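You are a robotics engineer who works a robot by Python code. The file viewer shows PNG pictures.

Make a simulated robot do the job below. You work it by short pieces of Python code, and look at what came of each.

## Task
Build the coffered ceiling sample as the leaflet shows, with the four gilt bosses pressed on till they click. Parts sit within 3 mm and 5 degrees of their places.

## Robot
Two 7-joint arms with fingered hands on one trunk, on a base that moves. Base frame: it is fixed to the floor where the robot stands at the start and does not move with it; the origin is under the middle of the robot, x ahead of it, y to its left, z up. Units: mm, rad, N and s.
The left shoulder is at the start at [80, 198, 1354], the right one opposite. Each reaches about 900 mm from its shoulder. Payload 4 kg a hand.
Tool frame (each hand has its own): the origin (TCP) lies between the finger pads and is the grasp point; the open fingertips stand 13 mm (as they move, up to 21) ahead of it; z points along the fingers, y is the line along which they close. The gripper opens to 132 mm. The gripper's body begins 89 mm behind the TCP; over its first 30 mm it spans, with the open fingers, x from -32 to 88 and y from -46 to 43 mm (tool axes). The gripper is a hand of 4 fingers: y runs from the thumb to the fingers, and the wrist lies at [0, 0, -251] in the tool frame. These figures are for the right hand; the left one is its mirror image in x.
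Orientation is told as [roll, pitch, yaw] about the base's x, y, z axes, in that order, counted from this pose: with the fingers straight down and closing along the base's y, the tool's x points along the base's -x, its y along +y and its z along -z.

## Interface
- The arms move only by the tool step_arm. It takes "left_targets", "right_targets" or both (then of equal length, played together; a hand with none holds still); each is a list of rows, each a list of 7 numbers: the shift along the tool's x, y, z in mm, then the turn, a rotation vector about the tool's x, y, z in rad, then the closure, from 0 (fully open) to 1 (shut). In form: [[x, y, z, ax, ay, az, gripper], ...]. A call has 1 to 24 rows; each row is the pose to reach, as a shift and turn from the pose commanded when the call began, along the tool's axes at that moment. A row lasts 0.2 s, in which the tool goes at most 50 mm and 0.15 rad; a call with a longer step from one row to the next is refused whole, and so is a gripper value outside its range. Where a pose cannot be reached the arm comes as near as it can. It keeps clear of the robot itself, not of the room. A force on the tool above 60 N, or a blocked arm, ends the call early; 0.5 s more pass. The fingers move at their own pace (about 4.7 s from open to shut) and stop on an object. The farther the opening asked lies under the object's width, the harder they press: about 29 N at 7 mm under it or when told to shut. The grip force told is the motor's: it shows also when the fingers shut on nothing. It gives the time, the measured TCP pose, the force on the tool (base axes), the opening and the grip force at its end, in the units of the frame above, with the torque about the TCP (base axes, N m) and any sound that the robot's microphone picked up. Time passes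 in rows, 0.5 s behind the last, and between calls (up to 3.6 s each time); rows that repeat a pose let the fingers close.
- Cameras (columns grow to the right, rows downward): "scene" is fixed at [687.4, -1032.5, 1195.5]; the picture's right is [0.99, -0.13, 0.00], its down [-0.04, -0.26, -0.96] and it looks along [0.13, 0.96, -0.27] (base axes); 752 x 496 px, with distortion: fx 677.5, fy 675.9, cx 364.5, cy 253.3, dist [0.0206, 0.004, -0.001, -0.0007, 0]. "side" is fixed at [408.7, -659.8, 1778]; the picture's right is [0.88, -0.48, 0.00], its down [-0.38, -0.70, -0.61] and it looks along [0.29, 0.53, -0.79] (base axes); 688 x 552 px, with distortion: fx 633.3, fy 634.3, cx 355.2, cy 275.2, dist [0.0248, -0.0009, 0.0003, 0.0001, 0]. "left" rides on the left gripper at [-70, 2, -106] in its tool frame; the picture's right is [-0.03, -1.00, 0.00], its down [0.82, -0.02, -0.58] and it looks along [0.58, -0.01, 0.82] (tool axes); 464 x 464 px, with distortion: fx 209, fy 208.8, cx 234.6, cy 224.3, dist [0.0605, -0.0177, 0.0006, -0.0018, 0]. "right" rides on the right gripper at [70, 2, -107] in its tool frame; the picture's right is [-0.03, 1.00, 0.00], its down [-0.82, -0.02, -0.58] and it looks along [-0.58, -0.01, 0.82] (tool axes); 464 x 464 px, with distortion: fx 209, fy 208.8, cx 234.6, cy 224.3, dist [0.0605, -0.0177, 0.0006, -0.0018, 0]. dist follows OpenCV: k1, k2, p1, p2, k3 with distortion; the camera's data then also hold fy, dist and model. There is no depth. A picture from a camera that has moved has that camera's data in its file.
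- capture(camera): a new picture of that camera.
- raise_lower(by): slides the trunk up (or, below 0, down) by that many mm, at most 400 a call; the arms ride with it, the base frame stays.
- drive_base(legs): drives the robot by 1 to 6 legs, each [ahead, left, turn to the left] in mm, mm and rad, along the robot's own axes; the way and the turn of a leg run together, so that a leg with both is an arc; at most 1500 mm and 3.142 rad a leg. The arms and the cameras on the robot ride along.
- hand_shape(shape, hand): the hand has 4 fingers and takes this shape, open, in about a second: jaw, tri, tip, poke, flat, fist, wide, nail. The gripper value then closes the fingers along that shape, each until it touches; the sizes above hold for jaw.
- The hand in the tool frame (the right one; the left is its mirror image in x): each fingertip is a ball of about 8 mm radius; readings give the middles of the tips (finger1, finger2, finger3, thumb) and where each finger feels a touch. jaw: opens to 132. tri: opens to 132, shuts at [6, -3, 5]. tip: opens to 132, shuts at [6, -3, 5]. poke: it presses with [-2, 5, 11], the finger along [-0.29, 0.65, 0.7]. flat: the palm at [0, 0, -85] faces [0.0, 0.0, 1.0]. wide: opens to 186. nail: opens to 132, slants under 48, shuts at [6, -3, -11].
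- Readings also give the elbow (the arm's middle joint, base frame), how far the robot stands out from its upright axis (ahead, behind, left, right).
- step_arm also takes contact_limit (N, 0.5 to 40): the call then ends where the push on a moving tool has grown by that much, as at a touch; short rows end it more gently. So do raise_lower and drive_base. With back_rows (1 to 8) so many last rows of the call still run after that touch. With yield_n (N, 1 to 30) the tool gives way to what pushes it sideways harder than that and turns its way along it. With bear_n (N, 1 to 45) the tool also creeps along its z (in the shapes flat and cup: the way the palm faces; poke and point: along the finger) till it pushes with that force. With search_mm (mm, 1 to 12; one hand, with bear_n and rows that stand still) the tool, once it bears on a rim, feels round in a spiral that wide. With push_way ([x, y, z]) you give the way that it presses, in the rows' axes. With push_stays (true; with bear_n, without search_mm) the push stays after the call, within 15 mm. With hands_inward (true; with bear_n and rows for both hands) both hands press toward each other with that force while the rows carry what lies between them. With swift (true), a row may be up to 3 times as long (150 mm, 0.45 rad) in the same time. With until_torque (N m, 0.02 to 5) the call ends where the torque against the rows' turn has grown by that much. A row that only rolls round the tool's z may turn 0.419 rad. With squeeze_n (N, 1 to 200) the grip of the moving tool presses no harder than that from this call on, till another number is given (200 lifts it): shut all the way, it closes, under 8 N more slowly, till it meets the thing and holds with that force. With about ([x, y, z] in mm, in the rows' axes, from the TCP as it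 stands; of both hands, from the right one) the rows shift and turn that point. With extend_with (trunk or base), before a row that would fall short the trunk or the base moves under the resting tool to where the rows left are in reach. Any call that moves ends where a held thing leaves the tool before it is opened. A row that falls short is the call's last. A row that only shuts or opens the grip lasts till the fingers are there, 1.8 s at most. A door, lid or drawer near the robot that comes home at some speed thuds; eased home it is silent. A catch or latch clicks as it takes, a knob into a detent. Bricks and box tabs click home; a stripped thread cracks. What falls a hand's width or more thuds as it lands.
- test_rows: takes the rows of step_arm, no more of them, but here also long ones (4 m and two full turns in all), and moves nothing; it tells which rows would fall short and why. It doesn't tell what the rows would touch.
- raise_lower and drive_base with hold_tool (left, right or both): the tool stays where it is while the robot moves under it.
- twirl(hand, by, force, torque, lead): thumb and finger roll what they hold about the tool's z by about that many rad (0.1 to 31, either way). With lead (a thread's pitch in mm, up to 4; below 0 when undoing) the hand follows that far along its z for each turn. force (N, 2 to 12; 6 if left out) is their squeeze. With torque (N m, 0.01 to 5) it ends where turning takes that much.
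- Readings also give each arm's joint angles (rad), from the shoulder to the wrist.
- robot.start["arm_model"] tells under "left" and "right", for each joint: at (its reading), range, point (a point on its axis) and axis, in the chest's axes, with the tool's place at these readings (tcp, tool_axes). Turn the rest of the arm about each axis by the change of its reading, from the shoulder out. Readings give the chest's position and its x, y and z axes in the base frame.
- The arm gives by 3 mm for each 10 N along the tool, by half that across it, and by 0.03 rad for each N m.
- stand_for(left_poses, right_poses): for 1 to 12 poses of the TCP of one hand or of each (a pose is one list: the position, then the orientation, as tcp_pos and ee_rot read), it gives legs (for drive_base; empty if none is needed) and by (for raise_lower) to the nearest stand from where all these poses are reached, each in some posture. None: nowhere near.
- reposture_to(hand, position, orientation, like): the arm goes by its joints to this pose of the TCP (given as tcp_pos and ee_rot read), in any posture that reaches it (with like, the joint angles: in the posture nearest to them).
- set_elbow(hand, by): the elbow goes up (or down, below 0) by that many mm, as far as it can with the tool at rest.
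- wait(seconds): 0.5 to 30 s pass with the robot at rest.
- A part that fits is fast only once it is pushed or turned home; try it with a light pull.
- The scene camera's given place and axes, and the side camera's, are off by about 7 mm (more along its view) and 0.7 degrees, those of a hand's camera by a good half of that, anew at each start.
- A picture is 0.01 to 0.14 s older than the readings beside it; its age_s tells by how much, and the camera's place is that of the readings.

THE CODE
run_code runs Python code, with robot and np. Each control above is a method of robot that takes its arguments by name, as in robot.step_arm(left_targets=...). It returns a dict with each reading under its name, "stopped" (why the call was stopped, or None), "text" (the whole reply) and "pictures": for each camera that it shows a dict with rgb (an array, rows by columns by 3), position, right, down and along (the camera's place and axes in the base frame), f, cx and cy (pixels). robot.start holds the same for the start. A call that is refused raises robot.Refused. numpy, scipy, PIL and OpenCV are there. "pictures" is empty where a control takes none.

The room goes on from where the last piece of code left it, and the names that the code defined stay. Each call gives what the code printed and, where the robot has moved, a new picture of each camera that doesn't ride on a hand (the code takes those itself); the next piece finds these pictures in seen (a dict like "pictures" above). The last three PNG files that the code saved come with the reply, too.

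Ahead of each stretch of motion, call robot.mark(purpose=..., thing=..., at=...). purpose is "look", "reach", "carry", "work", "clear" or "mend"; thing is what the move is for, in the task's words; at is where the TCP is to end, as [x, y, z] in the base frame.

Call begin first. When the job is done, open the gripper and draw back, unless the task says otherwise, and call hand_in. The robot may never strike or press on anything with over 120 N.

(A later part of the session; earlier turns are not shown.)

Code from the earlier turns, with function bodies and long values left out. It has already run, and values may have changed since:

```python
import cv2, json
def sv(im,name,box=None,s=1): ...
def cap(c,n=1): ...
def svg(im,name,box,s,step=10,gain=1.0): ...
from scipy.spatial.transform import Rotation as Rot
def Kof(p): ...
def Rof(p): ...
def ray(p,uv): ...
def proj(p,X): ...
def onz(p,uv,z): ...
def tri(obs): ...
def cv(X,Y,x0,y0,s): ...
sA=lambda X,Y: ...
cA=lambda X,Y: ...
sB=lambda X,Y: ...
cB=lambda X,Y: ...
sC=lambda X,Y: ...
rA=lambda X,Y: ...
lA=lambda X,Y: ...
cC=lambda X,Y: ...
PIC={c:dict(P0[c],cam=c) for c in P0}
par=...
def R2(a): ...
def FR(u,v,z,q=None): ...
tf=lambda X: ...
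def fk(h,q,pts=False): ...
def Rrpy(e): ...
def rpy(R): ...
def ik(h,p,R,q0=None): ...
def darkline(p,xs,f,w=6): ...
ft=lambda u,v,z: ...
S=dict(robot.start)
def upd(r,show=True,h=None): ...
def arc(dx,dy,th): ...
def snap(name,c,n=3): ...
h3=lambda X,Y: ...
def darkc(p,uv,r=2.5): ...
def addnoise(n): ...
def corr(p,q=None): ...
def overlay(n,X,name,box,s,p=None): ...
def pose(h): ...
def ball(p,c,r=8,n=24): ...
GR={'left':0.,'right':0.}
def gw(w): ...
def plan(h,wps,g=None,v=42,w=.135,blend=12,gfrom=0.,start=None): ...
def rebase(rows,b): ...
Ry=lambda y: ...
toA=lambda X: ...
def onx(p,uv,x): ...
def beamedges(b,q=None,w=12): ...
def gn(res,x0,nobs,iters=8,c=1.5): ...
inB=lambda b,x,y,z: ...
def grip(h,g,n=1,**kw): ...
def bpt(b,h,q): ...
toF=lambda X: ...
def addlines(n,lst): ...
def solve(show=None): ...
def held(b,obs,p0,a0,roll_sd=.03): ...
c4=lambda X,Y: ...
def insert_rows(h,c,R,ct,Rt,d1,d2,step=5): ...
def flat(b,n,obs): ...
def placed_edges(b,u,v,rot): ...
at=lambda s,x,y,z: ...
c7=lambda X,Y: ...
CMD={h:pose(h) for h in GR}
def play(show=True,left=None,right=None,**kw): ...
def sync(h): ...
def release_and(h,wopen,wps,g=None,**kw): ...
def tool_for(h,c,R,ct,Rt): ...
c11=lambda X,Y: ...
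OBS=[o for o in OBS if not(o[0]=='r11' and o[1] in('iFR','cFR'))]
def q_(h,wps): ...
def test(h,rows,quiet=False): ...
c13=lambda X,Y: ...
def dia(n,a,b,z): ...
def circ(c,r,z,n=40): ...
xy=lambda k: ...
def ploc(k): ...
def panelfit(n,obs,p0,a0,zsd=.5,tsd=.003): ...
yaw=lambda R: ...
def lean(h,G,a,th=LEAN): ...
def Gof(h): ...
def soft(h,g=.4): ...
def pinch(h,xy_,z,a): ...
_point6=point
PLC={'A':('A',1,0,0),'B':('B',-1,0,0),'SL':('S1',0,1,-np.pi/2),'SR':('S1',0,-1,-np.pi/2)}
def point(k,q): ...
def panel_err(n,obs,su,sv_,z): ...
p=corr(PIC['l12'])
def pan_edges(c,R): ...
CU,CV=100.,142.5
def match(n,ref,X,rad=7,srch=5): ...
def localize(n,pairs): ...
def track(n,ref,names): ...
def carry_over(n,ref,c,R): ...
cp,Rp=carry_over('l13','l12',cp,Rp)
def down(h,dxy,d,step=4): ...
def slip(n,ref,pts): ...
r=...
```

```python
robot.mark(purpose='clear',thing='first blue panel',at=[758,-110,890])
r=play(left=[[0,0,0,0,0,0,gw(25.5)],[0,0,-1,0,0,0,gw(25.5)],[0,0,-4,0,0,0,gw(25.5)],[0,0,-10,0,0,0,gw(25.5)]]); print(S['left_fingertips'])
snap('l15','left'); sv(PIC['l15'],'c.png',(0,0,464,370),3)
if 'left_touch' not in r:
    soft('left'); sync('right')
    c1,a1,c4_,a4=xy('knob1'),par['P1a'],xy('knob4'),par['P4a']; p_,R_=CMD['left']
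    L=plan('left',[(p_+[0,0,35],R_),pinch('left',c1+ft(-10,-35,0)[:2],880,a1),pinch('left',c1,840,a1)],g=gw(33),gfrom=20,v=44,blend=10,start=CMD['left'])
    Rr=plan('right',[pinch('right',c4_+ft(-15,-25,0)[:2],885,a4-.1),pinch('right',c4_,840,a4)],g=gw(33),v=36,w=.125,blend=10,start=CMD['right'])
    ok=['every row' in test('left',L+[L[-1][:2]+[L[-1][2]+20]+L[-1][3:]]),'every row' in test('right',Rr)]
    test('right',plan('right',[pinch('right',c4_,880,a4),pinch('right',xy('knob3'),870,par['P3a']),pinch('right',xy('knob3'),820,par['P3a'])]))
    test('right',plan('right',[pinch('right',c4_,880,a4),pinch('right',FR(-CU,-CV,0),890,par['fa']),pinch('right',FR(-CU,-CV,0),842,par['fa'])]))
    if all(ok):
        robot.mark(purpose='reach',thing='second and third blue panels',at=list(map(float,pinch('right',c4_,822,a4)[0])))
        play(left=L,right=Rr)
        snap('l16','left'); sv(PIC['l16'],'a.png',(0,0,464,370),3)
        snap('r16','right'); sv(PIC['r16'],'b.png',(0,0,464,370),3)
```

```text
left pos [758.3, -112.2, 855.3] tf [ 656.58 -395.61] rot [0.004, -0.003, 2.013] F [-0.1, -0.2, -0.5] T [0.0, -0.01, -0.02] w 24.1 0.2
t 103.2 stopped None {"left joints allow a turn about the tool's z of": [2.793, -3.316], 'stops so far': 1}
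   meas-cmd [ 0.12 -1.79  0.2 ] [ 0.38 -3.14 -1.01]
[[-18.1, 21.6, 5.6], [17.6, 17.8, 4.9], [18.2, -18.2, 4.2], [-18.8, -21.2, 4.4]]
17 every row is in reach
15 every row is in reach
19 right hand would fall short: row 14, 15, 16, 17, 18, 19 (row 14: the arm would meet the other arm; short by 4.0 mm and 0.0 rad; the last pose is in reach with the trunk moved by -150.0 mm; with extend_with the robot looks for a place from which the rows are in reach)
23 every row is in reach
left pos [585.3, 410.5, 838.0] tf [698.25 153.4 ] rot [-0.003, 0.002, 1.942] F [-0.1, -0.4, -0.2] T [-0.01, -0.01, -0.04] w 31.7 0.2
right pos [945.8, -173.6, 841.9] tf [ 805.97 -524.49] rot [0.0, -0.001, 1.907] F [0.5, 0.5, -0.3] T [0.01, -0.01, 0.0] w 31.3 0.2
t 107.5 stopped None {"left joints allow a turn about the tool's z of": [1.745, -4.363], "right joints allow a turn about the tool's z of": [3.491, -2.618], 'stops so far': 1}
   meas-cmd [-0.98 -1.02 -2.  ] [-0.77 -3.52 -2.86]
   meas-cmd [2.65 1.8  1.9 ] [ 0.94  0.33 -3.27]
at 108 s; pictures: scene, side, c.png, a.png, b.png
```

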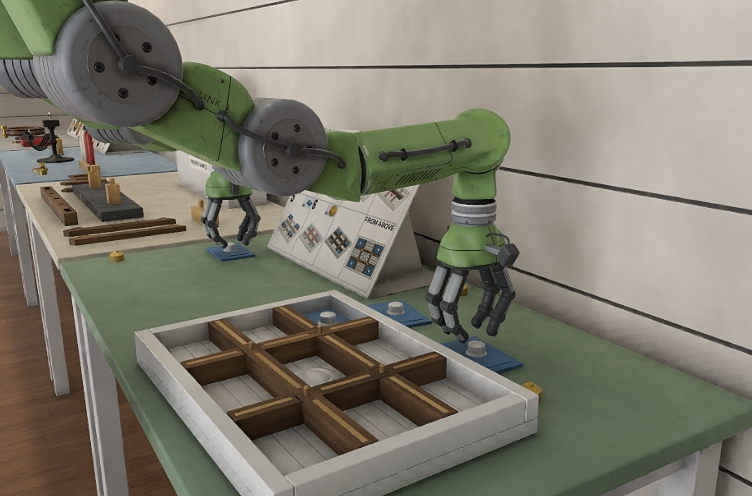

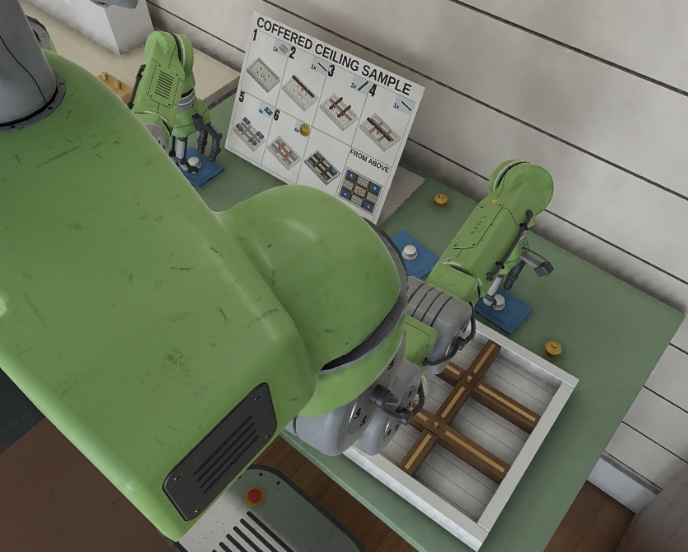

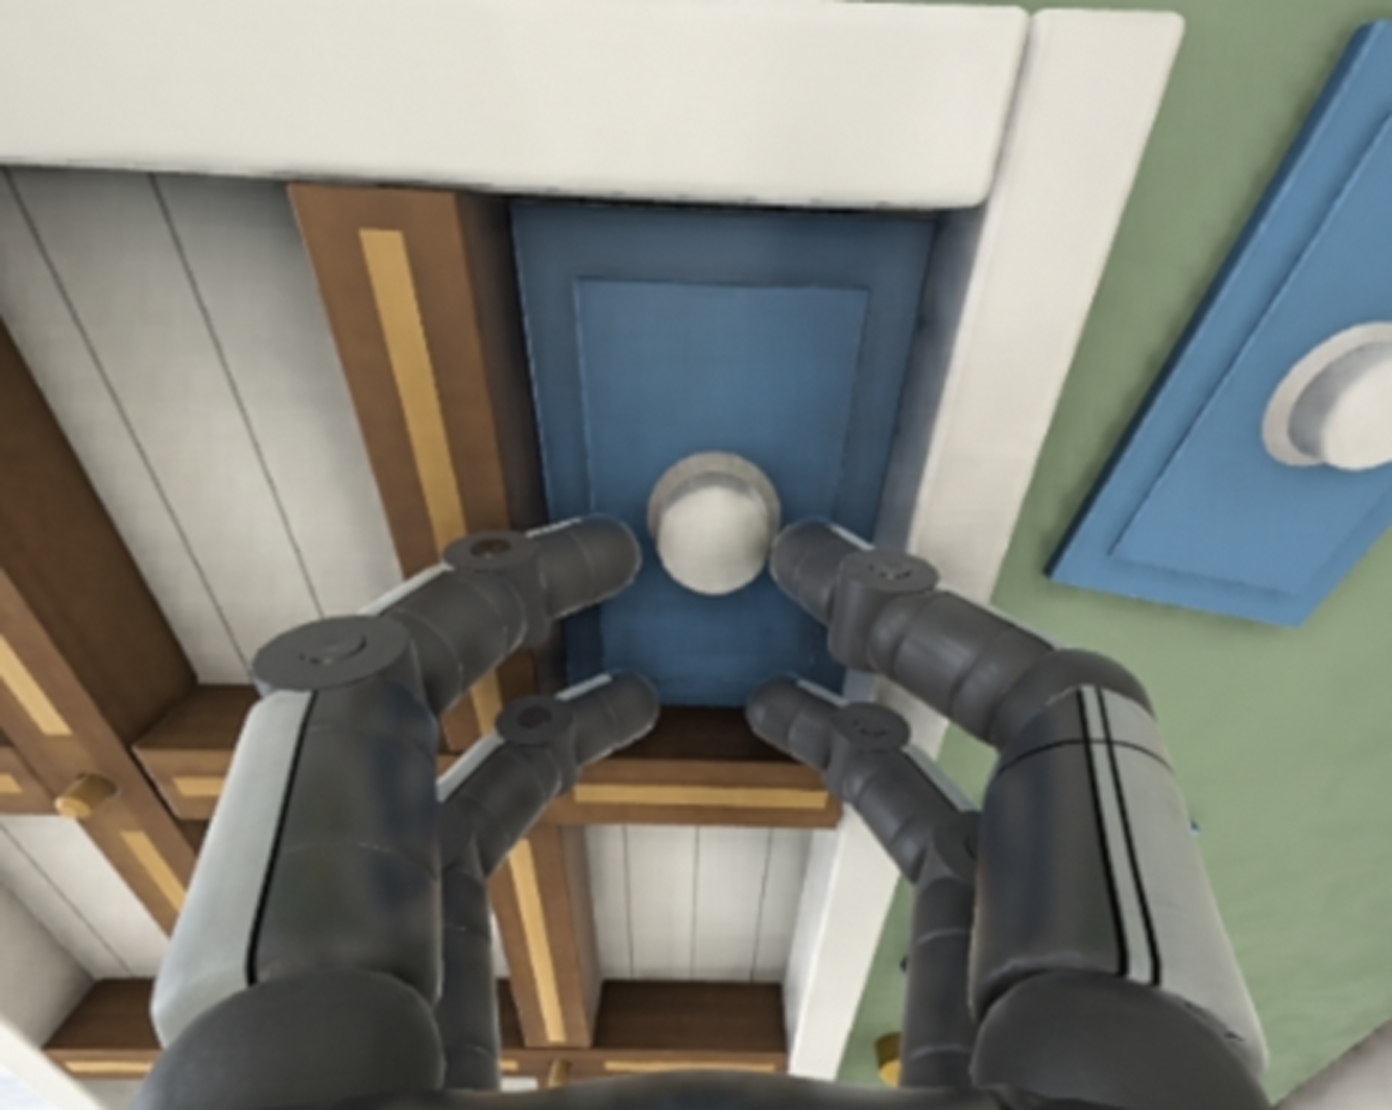

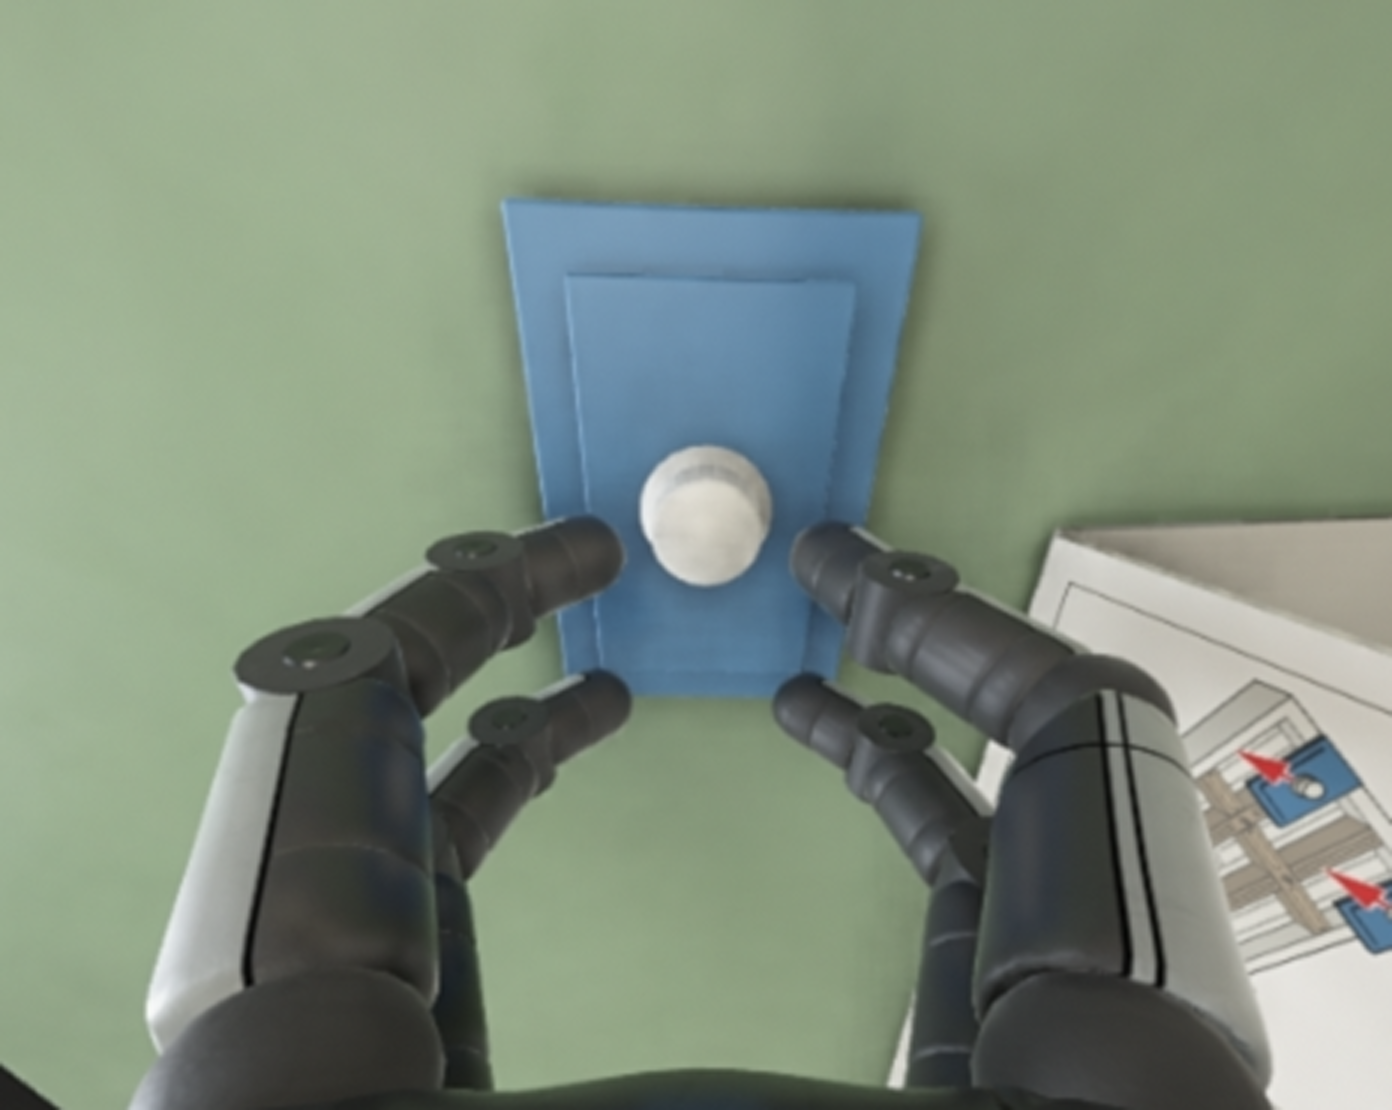

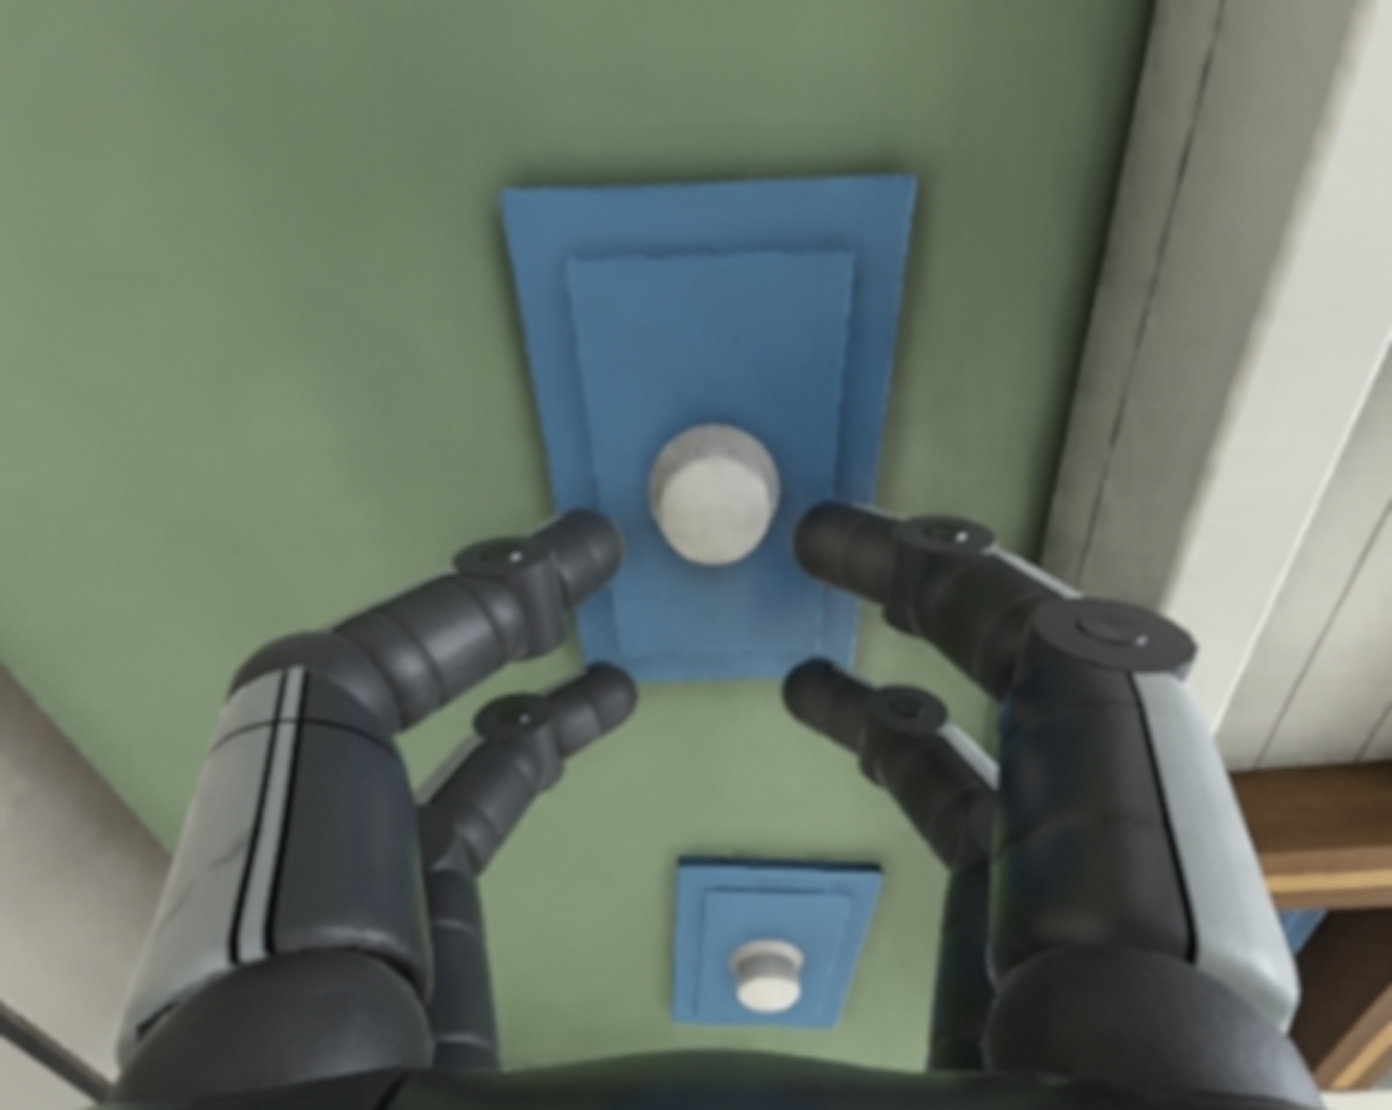

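```python
c1,R1p=panelfit('l16',{'PNL':(502,199),'PFL':(922,214),'QNL':(564,275),'QFL':(856,284),'knob':(705,534)},np.r_[xy('knob1'),par['zt']],par['P1a'],1,.001)
c4_,R4p=panelfit('r16',{'PFR':(502,189),'PNR':(918,173),'QFR':(566,259),'QNR':(855,251),'knob':(717,513)},np.r_[xy('knob4'),par['zt']],par['P4a'],1,.001)
soft('left',.6); soft('right',.6)
r=play(left=plan('left',[pinch('left',c1,c1[2]+23.2,yaw(R1p))],v=5,start=CMD['left']),right=plan('right',[pinch('right',c4_,c4_[2]+23.2,yaw(R4p))],v=5,start=CMD['right']),contact_limit=4)
r=play(left=[[0,0,0,0,0,0,gw(16)]],right=[[0,0,0,0,0,0,gw(16)]],squeeze_n=9)
snap('l17','left'); sv(PIC['l17'],'a.png',(0,0,464,370),3)
snap('r17','right'); sv(PIC['r17'],'b.png',(0,0,464,370),3)
```

```text
shift [-1.1   0.43  1.07] rot [ 0.08 -0.06 -3.34] in tool [-19.47  -0.24  39.08] res [-0.17 -0.07 -0.91 -0.06  1.4  -0.8  -0.6  -0.24  0.37  1.18  1.07  0.08 -0.06]
shift [0.33 0.44 1.38] rot [-0.07 -0.03  1.14] in tool [18.57  2.58 42.69] res [-0.1   0.05 -0.04  0.7   0.91  0.43 -0.15 -1.26 -0.71 -0.18  1.38 -0.07 -0.03]
left pos [585.4, 411.9, 822.0] tf [698.88 154.65] rot [-0.003, 0.002, 1.942] F [-0.4, -0.4, 0.9] T [0.0, 0.02, 0.04] w 32.5 0.1
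right pos [943.5, -174.5, 821.8] tf [ 803.5  -524.43] rot [0.0, -0.001, 1.907] F [0.6, -0.4, 0.9] T [-0.01, -0.01, 0.02] w 31.3 0.0
t 109.6 stopped stopped in row 6 (left hand): the force on the tool changed by as much as was asked; the commanded pose now lies on the row's line, as far along as the tool got {'left_touch': [[-19.7, 22.9, 14.0], None, [16.4, -23.0, 14.2], None], 'right_touch': [None, None, [-17.5, -23.7, 14.9], None], "left joints allow a turn about the tool's z of": [1.745, -4.189], "right joints allow a turn about the tool's z of": [3.491, -2.618], 'stops so far': 1, 'stopped in row 6 (left hand)': "the force on the tool changed by as much as was asked; the commanded pose now lies on the row's line, as far along as the tool got"}
   meas-cmd [0. 0. 0.] [0. 0. 0.]
   meas-cmd [0. 0. 0.] [0. 0. 0.]
left pos [584.9, 411.6, 822.0] tf [698.31 154.57] rot [-0.003, 0.002, 1.942] F [-0.2, -1.6, 0.8] T [0.0, 0.01, 0.04] w 19.3 9.6
right pos [943.4, -174.6, 821.5] tf [ 803.37 -524.48] rot [0.0, -0.001, 1.907] F [-1.0, -0.7, -0.2] T [0.01, 0.01, -0.03] w 19.5 4.0
t 111.1 stopped None {'left_mean force': [-0.03, -0.08, 0.51], 'left_touch': [[-17.6, 11.9, 4.8], None, None, [-17.2, -11.0, 5.3]], 'right_mean force': [0.14, 0.06, 0.32], 'right_touch': [[18.5, 11.8, 5.6], None, None, [18.6, -11.3, 5.2]], "left joints allow a turn about the tool's z of": [1.745, -4.189], "right joints allow a turn about the tool's z of": [3.491, -2.618], 'stops so far': 1}
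   meas-cmd [-0.5 -0.3  0. ] [0. 0. 0.]
   meas-cmd [-0.1 -0.1 -0.3] [0. 0. 0.]
at 111 s; pictures: scene, side, a.png, b.png
```

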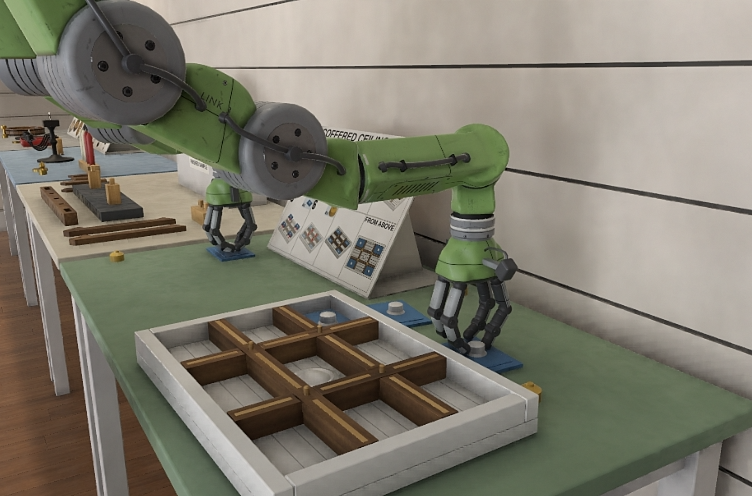

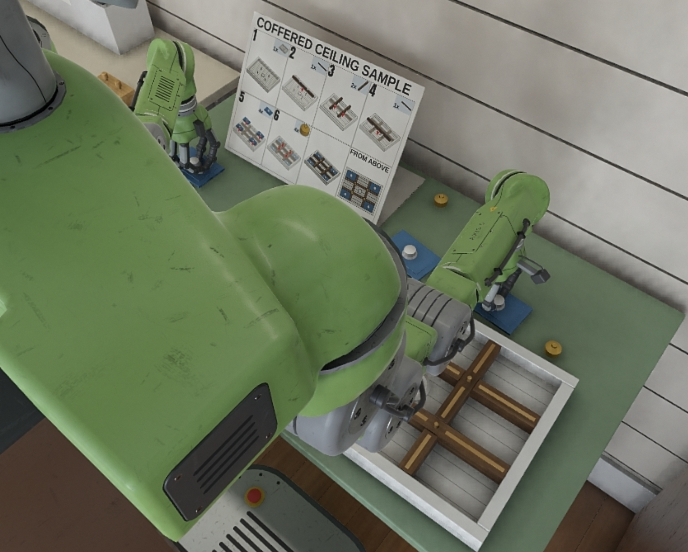

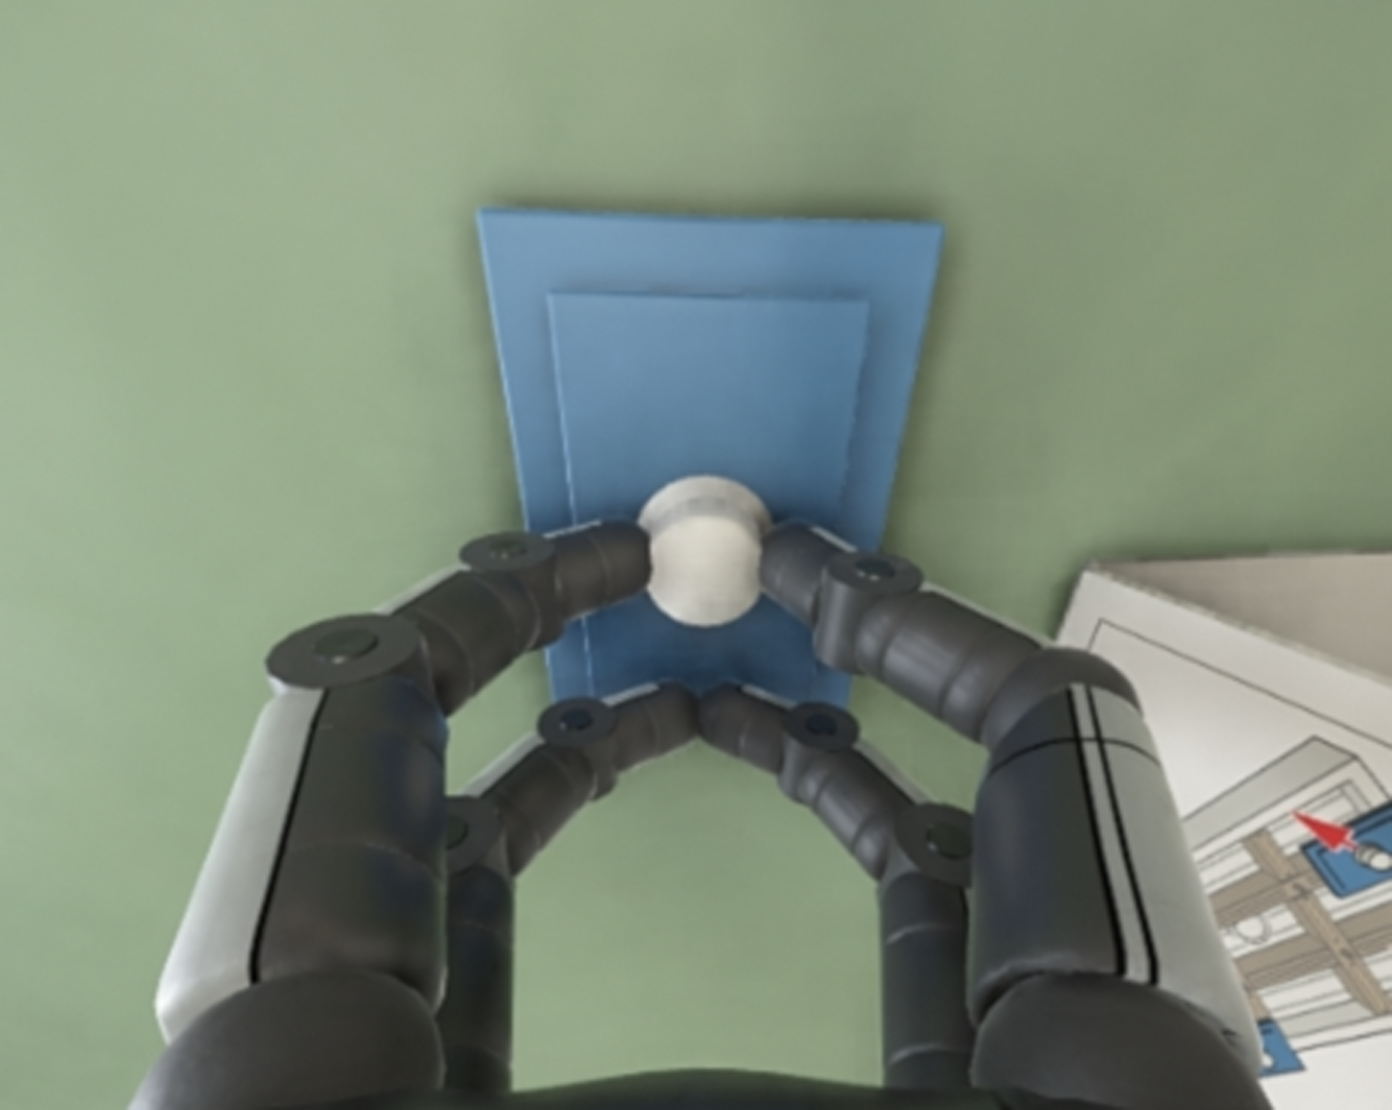

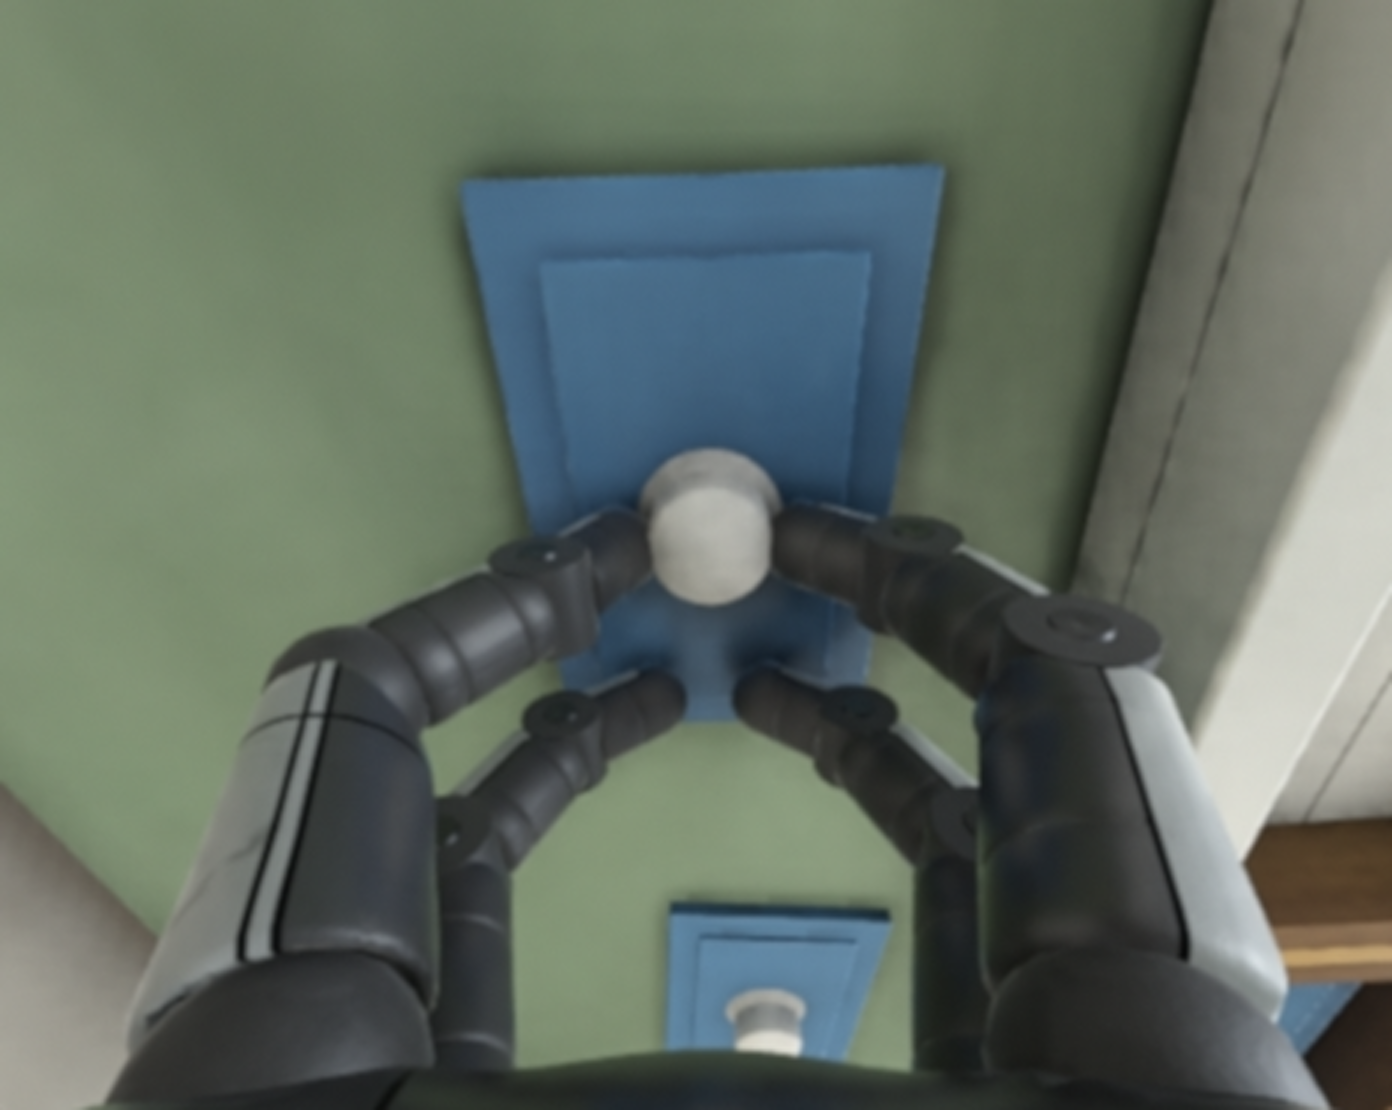

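```python
c1,R1p=panelfit('l17',{'PNL':(477,209),'PFL':(945,227),'QNL':(547,294),'QFL':(869,303),'knob':(705,573)},np.r_[xy('knob1'),par['zt']],par['P1a'],1,.001)
c4_,R4p=panelfit('r17',{'PFR':(463,182),'PNR':(946,164),'QFR':(539,264),'QNR':(871,251),'knob':(712,548)},np.r_[xy('knob4'),par['zt']],par['P4a'],1,.001)
tl,Rl=tool_for('left',c1,R1p,FR(-CU,CV,56),R2(par['fa'])); tr,Rr_=tool_for('right',c4_,R4p,FR(CU,-CV,56),R2(par['fa']))
p_,R_=CMD['left']; L=plan('left',[(p_+[0,0,45],R_),(p_+ft(-15,-70,68),R_),(ft(595,-200,892),Rl),(tl+ft(15,22,12),Rl),(tl,Rl)],v=40,blend=10,start=CMD['left'])
p_,R_=CMD['right']; Rr=plan('right',[(p_+[0,0,52],R_),(p_+ft(-20,-25,70),R_),(tr+ft(20,15,12),Rr_),(tr,Rr_)],v=18,blend=8,start=CMD['right'])
if all(['every row' in test('left',L),'every row' in test('right',Rr)]):
    robot.mark(purpose='carry',thing='second and third blue panels',at=[*map(float,tr[:2]),843])
    play(left=L,right=Rr)
snap('l18','left'); sv(PIC['l18'],'a.png',(0,0,464,370),3)
snap('r18','right'); sv(PIC['r18'],'b.png',(0,0,464,370),3)
```

```text
shift [-0.44 -0.71 -0.26] rot [ 0.07  0.02 -2.95] in tool [-16.97  -0.46  24.41] res [-0.26  0.52 -1.25 -0.64  1.64 -1.36  0.58 -0.09 -0.74  1.86 -0.26  0.07  0.02]
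shift [-1.6  -0.8   0.24] rot [-0.03  0.06  0.63] in tool [18.93  2.22 23.43] res [-0.3  -0.06 -0.7  -0.29  0.74 -0.55  0.04  0.38  0.35  0.6   0.24 -0.03  0.06]
19 every row is in reach
16 every row is in reach
left pos [575.6, -195.6, 879.6] tf [ 455.86 -402.2 ] rot [0.002, 0.002, 2.007] F [0.1, 0.1, -1.2] T [0.02, -0.01, 0.02] w 18.3 9.2
right pos [866.6, -336.2, 878.7] tf [ 670.26 -644.04] rot [0.0, 0.005, 2.009] F [-0.7, -0.3, -1.5] T [0.05, 0.01, 0.01] w 18.8 3.9
t 115.9 stopped None {'left_touch': [[-17.8, 11.7, 4.7], None, None, [-17.5, -11.4, 4.1]], 'right_touch': [[19.0, 12.0, 4.7], None, None, [18.8, -10.6, 5.5]], "left joints allow a turn about the tool's z of": [3.142, -3.316], "right joints allow a turn about the tool's z of": [4.363, -2.094], 'stops so far': 1}
   meas-cmd [-0.57  0.02  1.34] [-2.06  4.57 -1.86]
   meas-cmd [ 1.07 -0.93  1.44] [-5.49 -2.49  4.14]
at 116 s; pictures: scene, side, a.png, b.png
```

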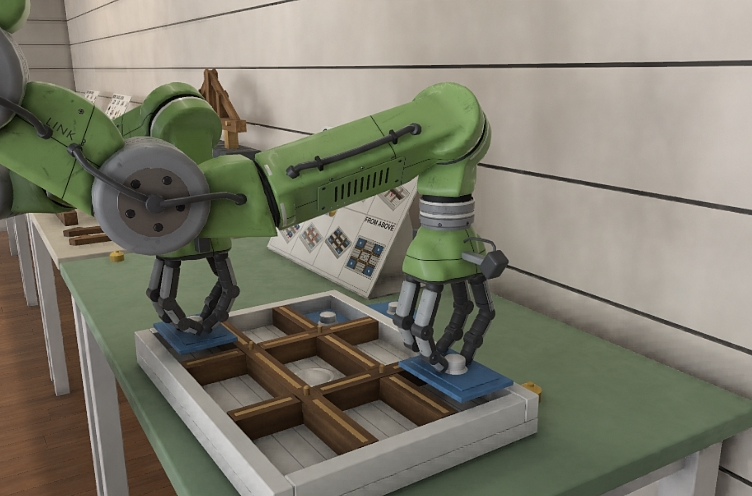

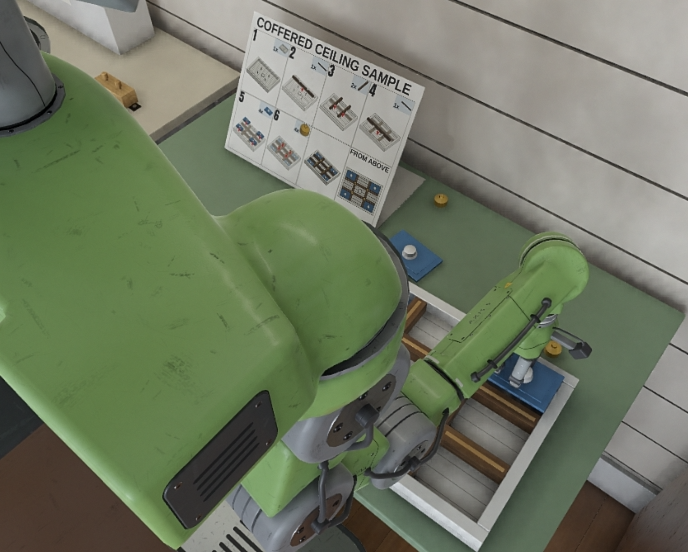

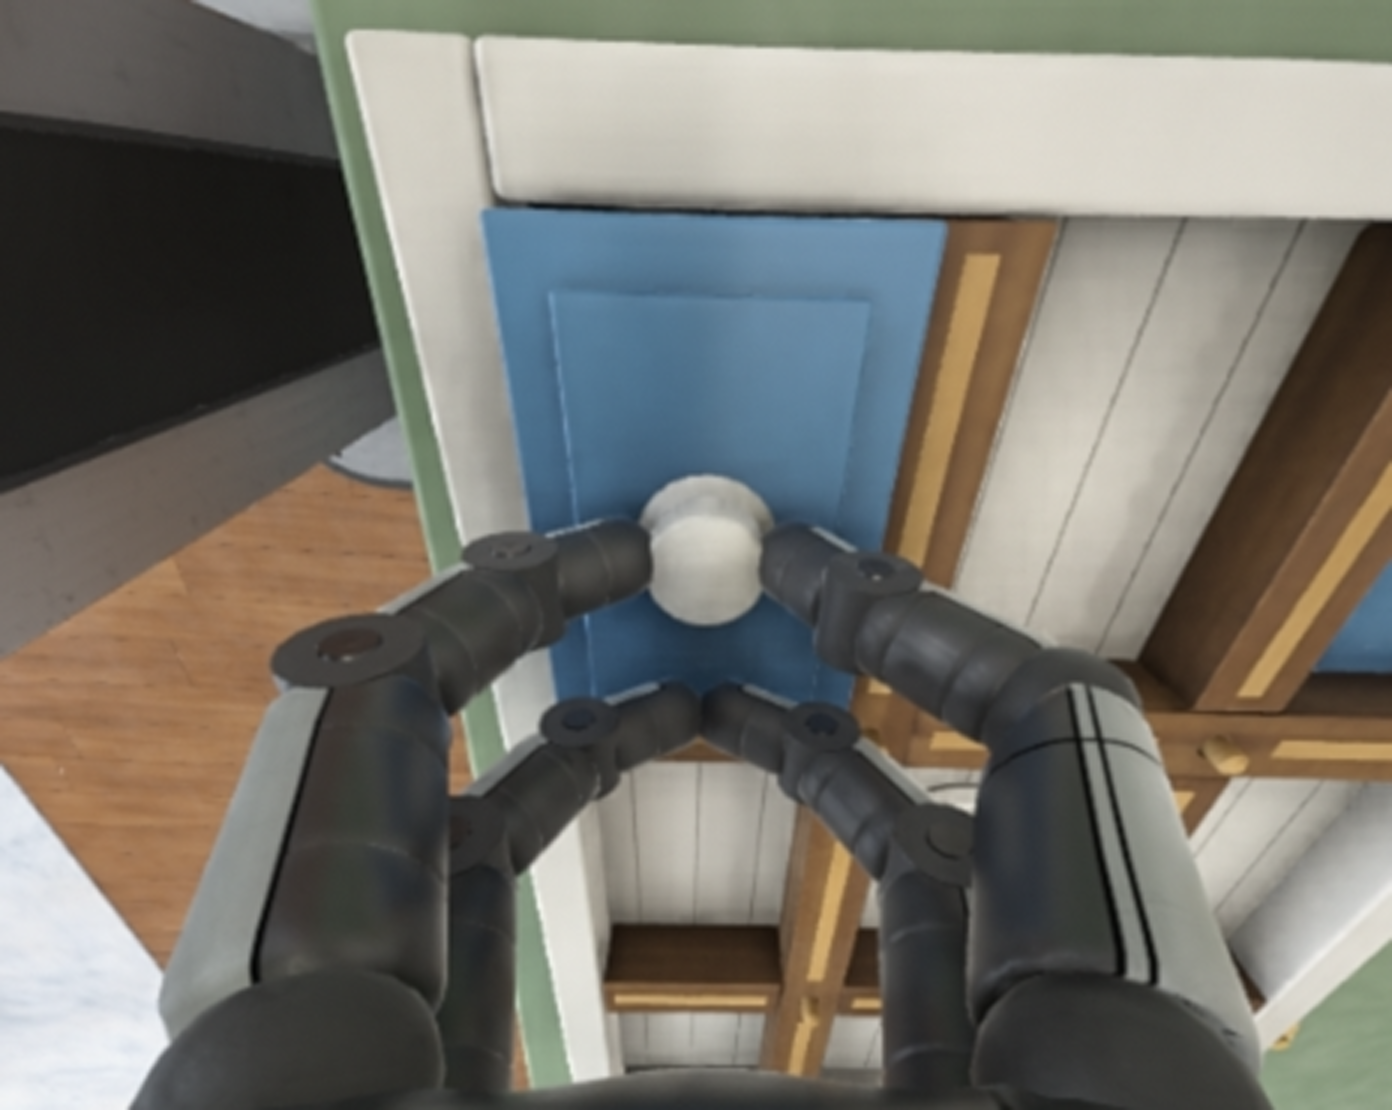

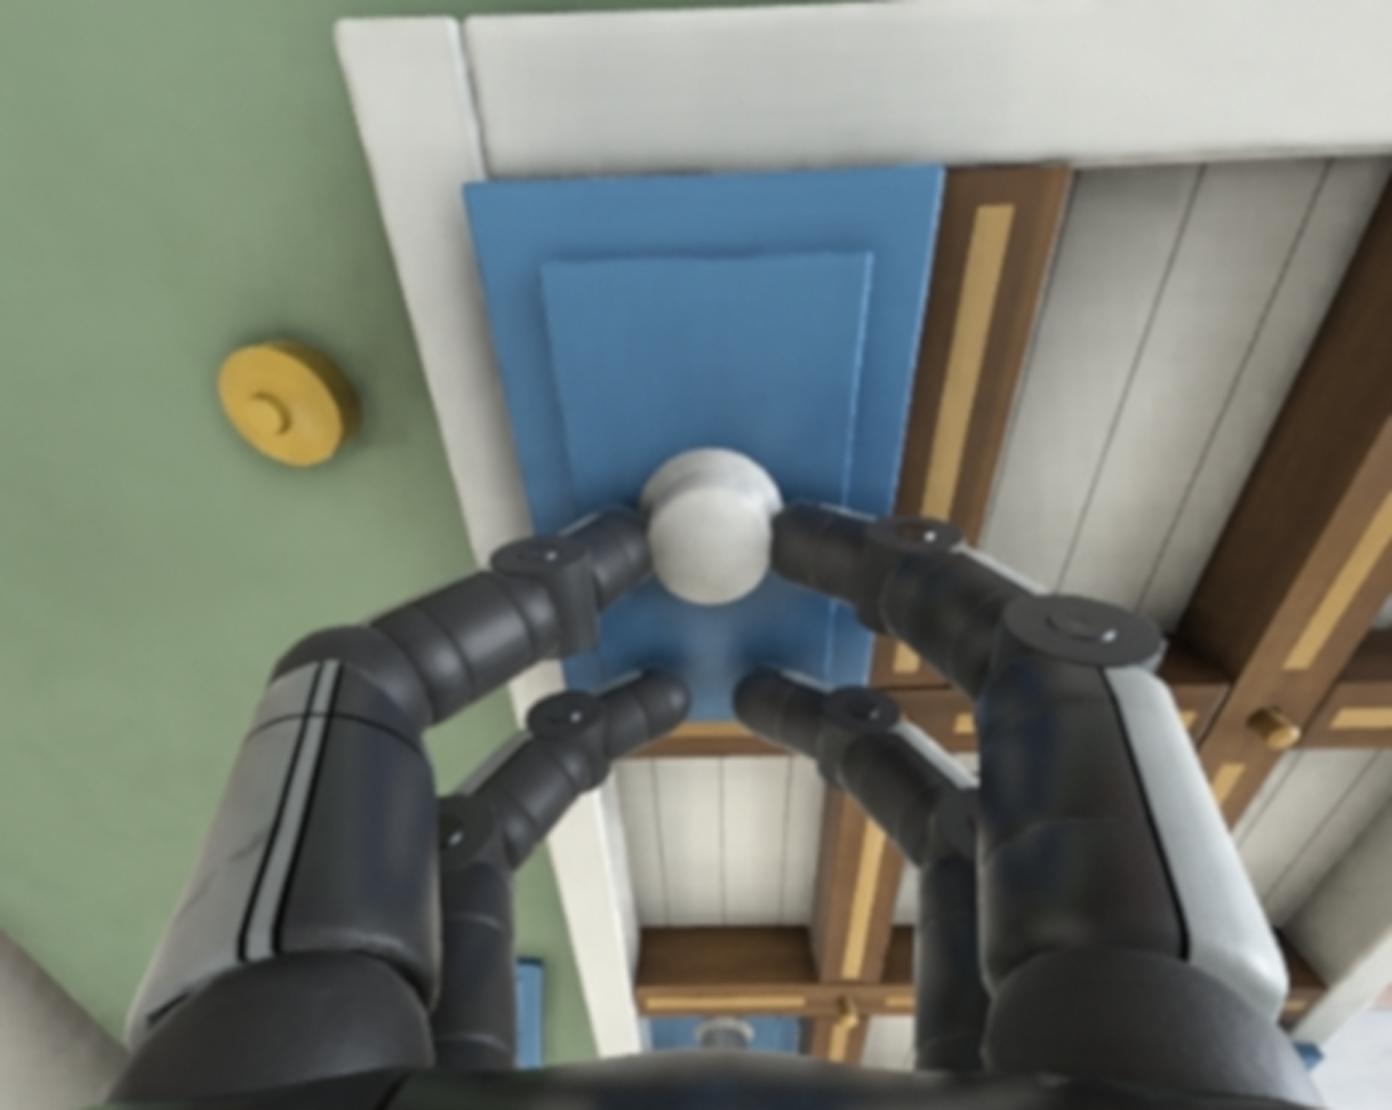

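```python
def locpts(n,d): localize(n,[(point(k,par),h3(*uv)) for k,uv in d.items()])
def show(n,d):
    p=corr(PIC[n]); print({k:toF(onz(p,h3(*uv),par['zt']+48.6))[:2] for k,uv in d.items()})
locpts('l18',{'cNL':(346,30),'pl:B:e1':(983,254),'pl:A:o1':(1249,697),'pegFL_top':(1233,761),'pl:SL:o1':(1277,750),'pl:B:i2':(815,981),'pl:SR:e2':(614,1000),'pl:SR:o2':(767,1001),'pl:B:o1':(880,693)})
show('l18',{'seam':(484,120),'wall1':(600,203),'wall2':(900,214),'wall3':(1200,219),'stripB':(983,254),'stripB2':(915,550),'Bedge':(1058,222),'SLfar':(700,762),'SLstrip':(945,741)})
cpl,Rpl=panel_err('l18',{'PNL':(481,209),'PFL':(947,224),'QNL':(549,293),'QFL':(870,302),'knob':(707,573)},-1,1,57)
locpts('r18',{'cFR':(333,19),'pl:A:e2':(996,205),'pl:B:o2':(1296,668),'pegNR_top':(1282,733),'pl:SR:o2':(1335,718),'pl:A:i1':(851,977),'pl:SL:e1':(647,1002),'pl:SL:o1':(804,1002),'pl:A:o2':(906,671),'pl:B:i2':(1232,765)})
show('r18',{'seam':(473,100),'wall1':(1000,166),'wall2':(1200,161),'stripA':(996,205),'stripA2':(937,515),'Aedge':(1074,170),'SRfar':(720,755),'SRstrip':(715,729)})
cpr,Rpr=panel_err('r18',{'PFR':(463,183),'PNR':(946,166),'QFR':(540,264),'QNR':(873,252),'knob':(712,548)},1,-1,57)
print(onz(corr(PIC['r18']),h3(264,414),par['zt']+21),xy('boss4'))
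```

```text
loc l18 9 [ 0.72  0.2  -0.73] [ 0.61  0.47 -0.55] rms 0.5
{'seam': array([-138.25,  208.87]), 'wall1': array([-119.99,  198.82]), 'wall2': array([-66.66, 198.51]), 'wall3': array([-13.56, 198.26]), 'stripB': array([-50.24, 192.93]), 'stripB2': array([-49.36, 134.79]), 'Bedge': array([-38.33, 197.66]), 'SLfar': array([-99.8 ,  63.45]), 'SLstrip': array([-27.16,  74.08])}
shift [0.05 0.11 0.17] rot [ 3.11 -1.68  0.9 ] in tool [-16.79  -1.15  24.57] res [-1.24  0.64 -1.19  0.18  1.99 -0.88  1.31 -0.58 -0.85  0.68  0.06  0.31 -0.17]
in frame [-99.91 142.57  57.17]
loc r18 10 [ 0.    0.15 -0.01] [-0.68 -2.36  0.33] rms 0.43
{'seam': array([ 138.48, -208.98]), 'wall1': array([  50.48, -198.29]), 'wall2': array([  17.01, -197.48]), 'stripA': array([  49.84, -193.05]), 'stripA2': array([  49.2 , -136.92]), 'Aedge': array([  37.78, -197.21]), 'SRfar': array([100.37, -63.57]), 'SRstrip': array([101.68, -73.79])}
shift [ 1.44 -0.34  0.05] rot [-2.18  0.    0.76] in tool [18.39  1.71 23.93] res [ 0.49 -0.53 -0.1  -0.78  0.46 -0.16 -1.14  0.52  0.32  1.19  0.02 -0.22  0.  ]
in frame [ 101.16 -143.42   57.05]
[ 978.34 -318.22  818.82] [ 978.71 -316.7 ]
at 116 s; pictures: none, as the robot has not moved
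```

```python
TL,TR=FR(-99.9,142.4,0),FR(99.8,-142.3,0)
r=play(left=insert_rows('left',cpl,Rpl,TL,R2(par['fa']),5,6)[:3],right=insert_rows('right',cpr,Rpr,TR,R2(par['fa']),5,6)[:3],contact_limit=3)
snap('l19','left'); track('l19','l18',['cNL','pl:B:e1','pl:A:o1','pl:SL:o1','pl:B:i2','pl:SR:e2','pl:SR:o2',FR(-138,218,48),FR(-38,197,49)]); cpl,Rpl=carry_over('l19','l18',cpl,Rpl)
snap('r19','right'); track('r19','r18',['pl:A:e2','pl:B:o2','pl:SR:o2','pl:A:i1','pl:SL:e1','pl:SL:o1',FR(38,-197,49),np.r_[xy('boss4'),813]]); cpr,Rpr=carry_over('r19','r18',cpr,Rpr)
if np.abs((TL-cpl)[:2]).max()<1.6 and np.abs((TR-cpr)[:2]).max()<1.6:
    r=play(left=down('left',.7*(TL-cpl),10,2.5),right=down('right',.7*(TR-cpr),10,2.5),contact_limit=3)
    snap('l20','left',1);snap('r20','right',1)
    if not r['stopped'] and max(slip('l20','l19',[(549,293),(870,302)]),slip('r20','r19',[(540,264),(873,252)]))<=1:
        r=play(left=down('left',np.zeros(3),toF(cpl)[2]-10-21.3,4),right=down('right',np.zeros(3),toF(cpr)[2]-10-21.3,4),contact_limit=4)
snap('l20','left');snap('r20','right')
print(toF(pose('left')[0]),toF(pose('right')[0]))
sv(PIC['l20'],'a.png',(0,0,464,370),3);sv(PIC['r20'],'b.png',(0,0,464,370),3)
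```

```text
left pos [577.8, -195.3, 875.8] tf [ 458.   -402.77] rot [0.002, 0.002, 2.007] F [0.1, 0.4, -0.1] T [0.0, -0.01, -0.03] w 18.3 8.7
right pos [864.9, -334.9, 872.6] tf [ 669.19 -642.18] rot [-0.003, -0.005, 2.007] F [-0.4, 0.4, -1.1] T [0.02, -0.03, 0.01] w 18.8 4.2
t 117.0 stopped None {'left_touch': [[-17.6, 12.0, 5.1], None, None, [-18.3, -11.5, 4.6]], 'right_touch': [[19.4, 12.6, 4.4], None, None, [18.9, -11.0, 6.5]], "left joints allow a turn about the tool's z of": [3.142, -3.316], "right joints allow a turn about the tool's z of": [4.189, -2.094], 'stops so far': 1}
   meas-cmd [1.54 0.38 2.49] [ 1.47  4.37 -0.96]
   meas-cmd [ 1.06 -0.06  0.29] [ 2.87 -1.92  2.88]
loc l19 7 [-0.12 -0.09 -0.67] [0.35 0.01 1.21] rms 0.13
held now [-98.32 142.58  52.63] [ 3.67 -1.65  1.23]
loc r19 8 [ 0.1   0.14 -0.75] [-0.67 -2.04  1.08] rms 0.12
held now [  99.33 -142.03   51.18] [ 6.34 -1.86  0.28]
left pos [576.3, -196.1, 866.3] tf [ 456.31 -402.94] rot [0.002, 0.002, 2.007] F [-0.1, 0.1, -0.2] T [-0.02, 0.0, 0.0] w 18.3 8.5
right pos [864.1, -335.3, 865.3] tf [ 668.29 -642.24] rot [-0.003, -0.005, 2.007] F [0.2, -0.3, -0.3] T [-0.01, 0.0, 0.0] w 18.5 6.9
t 118.5 stopped stopped in row 4 (right hand): the force on the tool changed by as much as was asked; the commanded pose now lies on the row's line, as far along as the tool got {'left_touch': [[-17.8, 12.0, 4.6], None, None, [-17.7, -11.1, 5.6]], 'right_touch': [[19.4, 11.5, 5.2], None, None, [19.9, -11.2, 5.4]], "left joints allow a turn about the tool's z of": [3.142, -3.142], "right joints allow a turn about the tool's z of": [4.189, -2.094], 'stops so far': 1, 'stopped in row 4 (right hand)': "the force on the tool changed by as much as was asked; the commanded pose now lies on the row's line, as far along as the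 tool got"}
   meas-cmd [0. 0. 0.] [0. 0. 0.]
   meas-cmd [0. 0. 0.] [0. 0. 0.]
[-100.62  125.09   68.48] [ 100.98 -123.03   67.48]
at 119 s; pictures: scene, side, a.png, b.png
```

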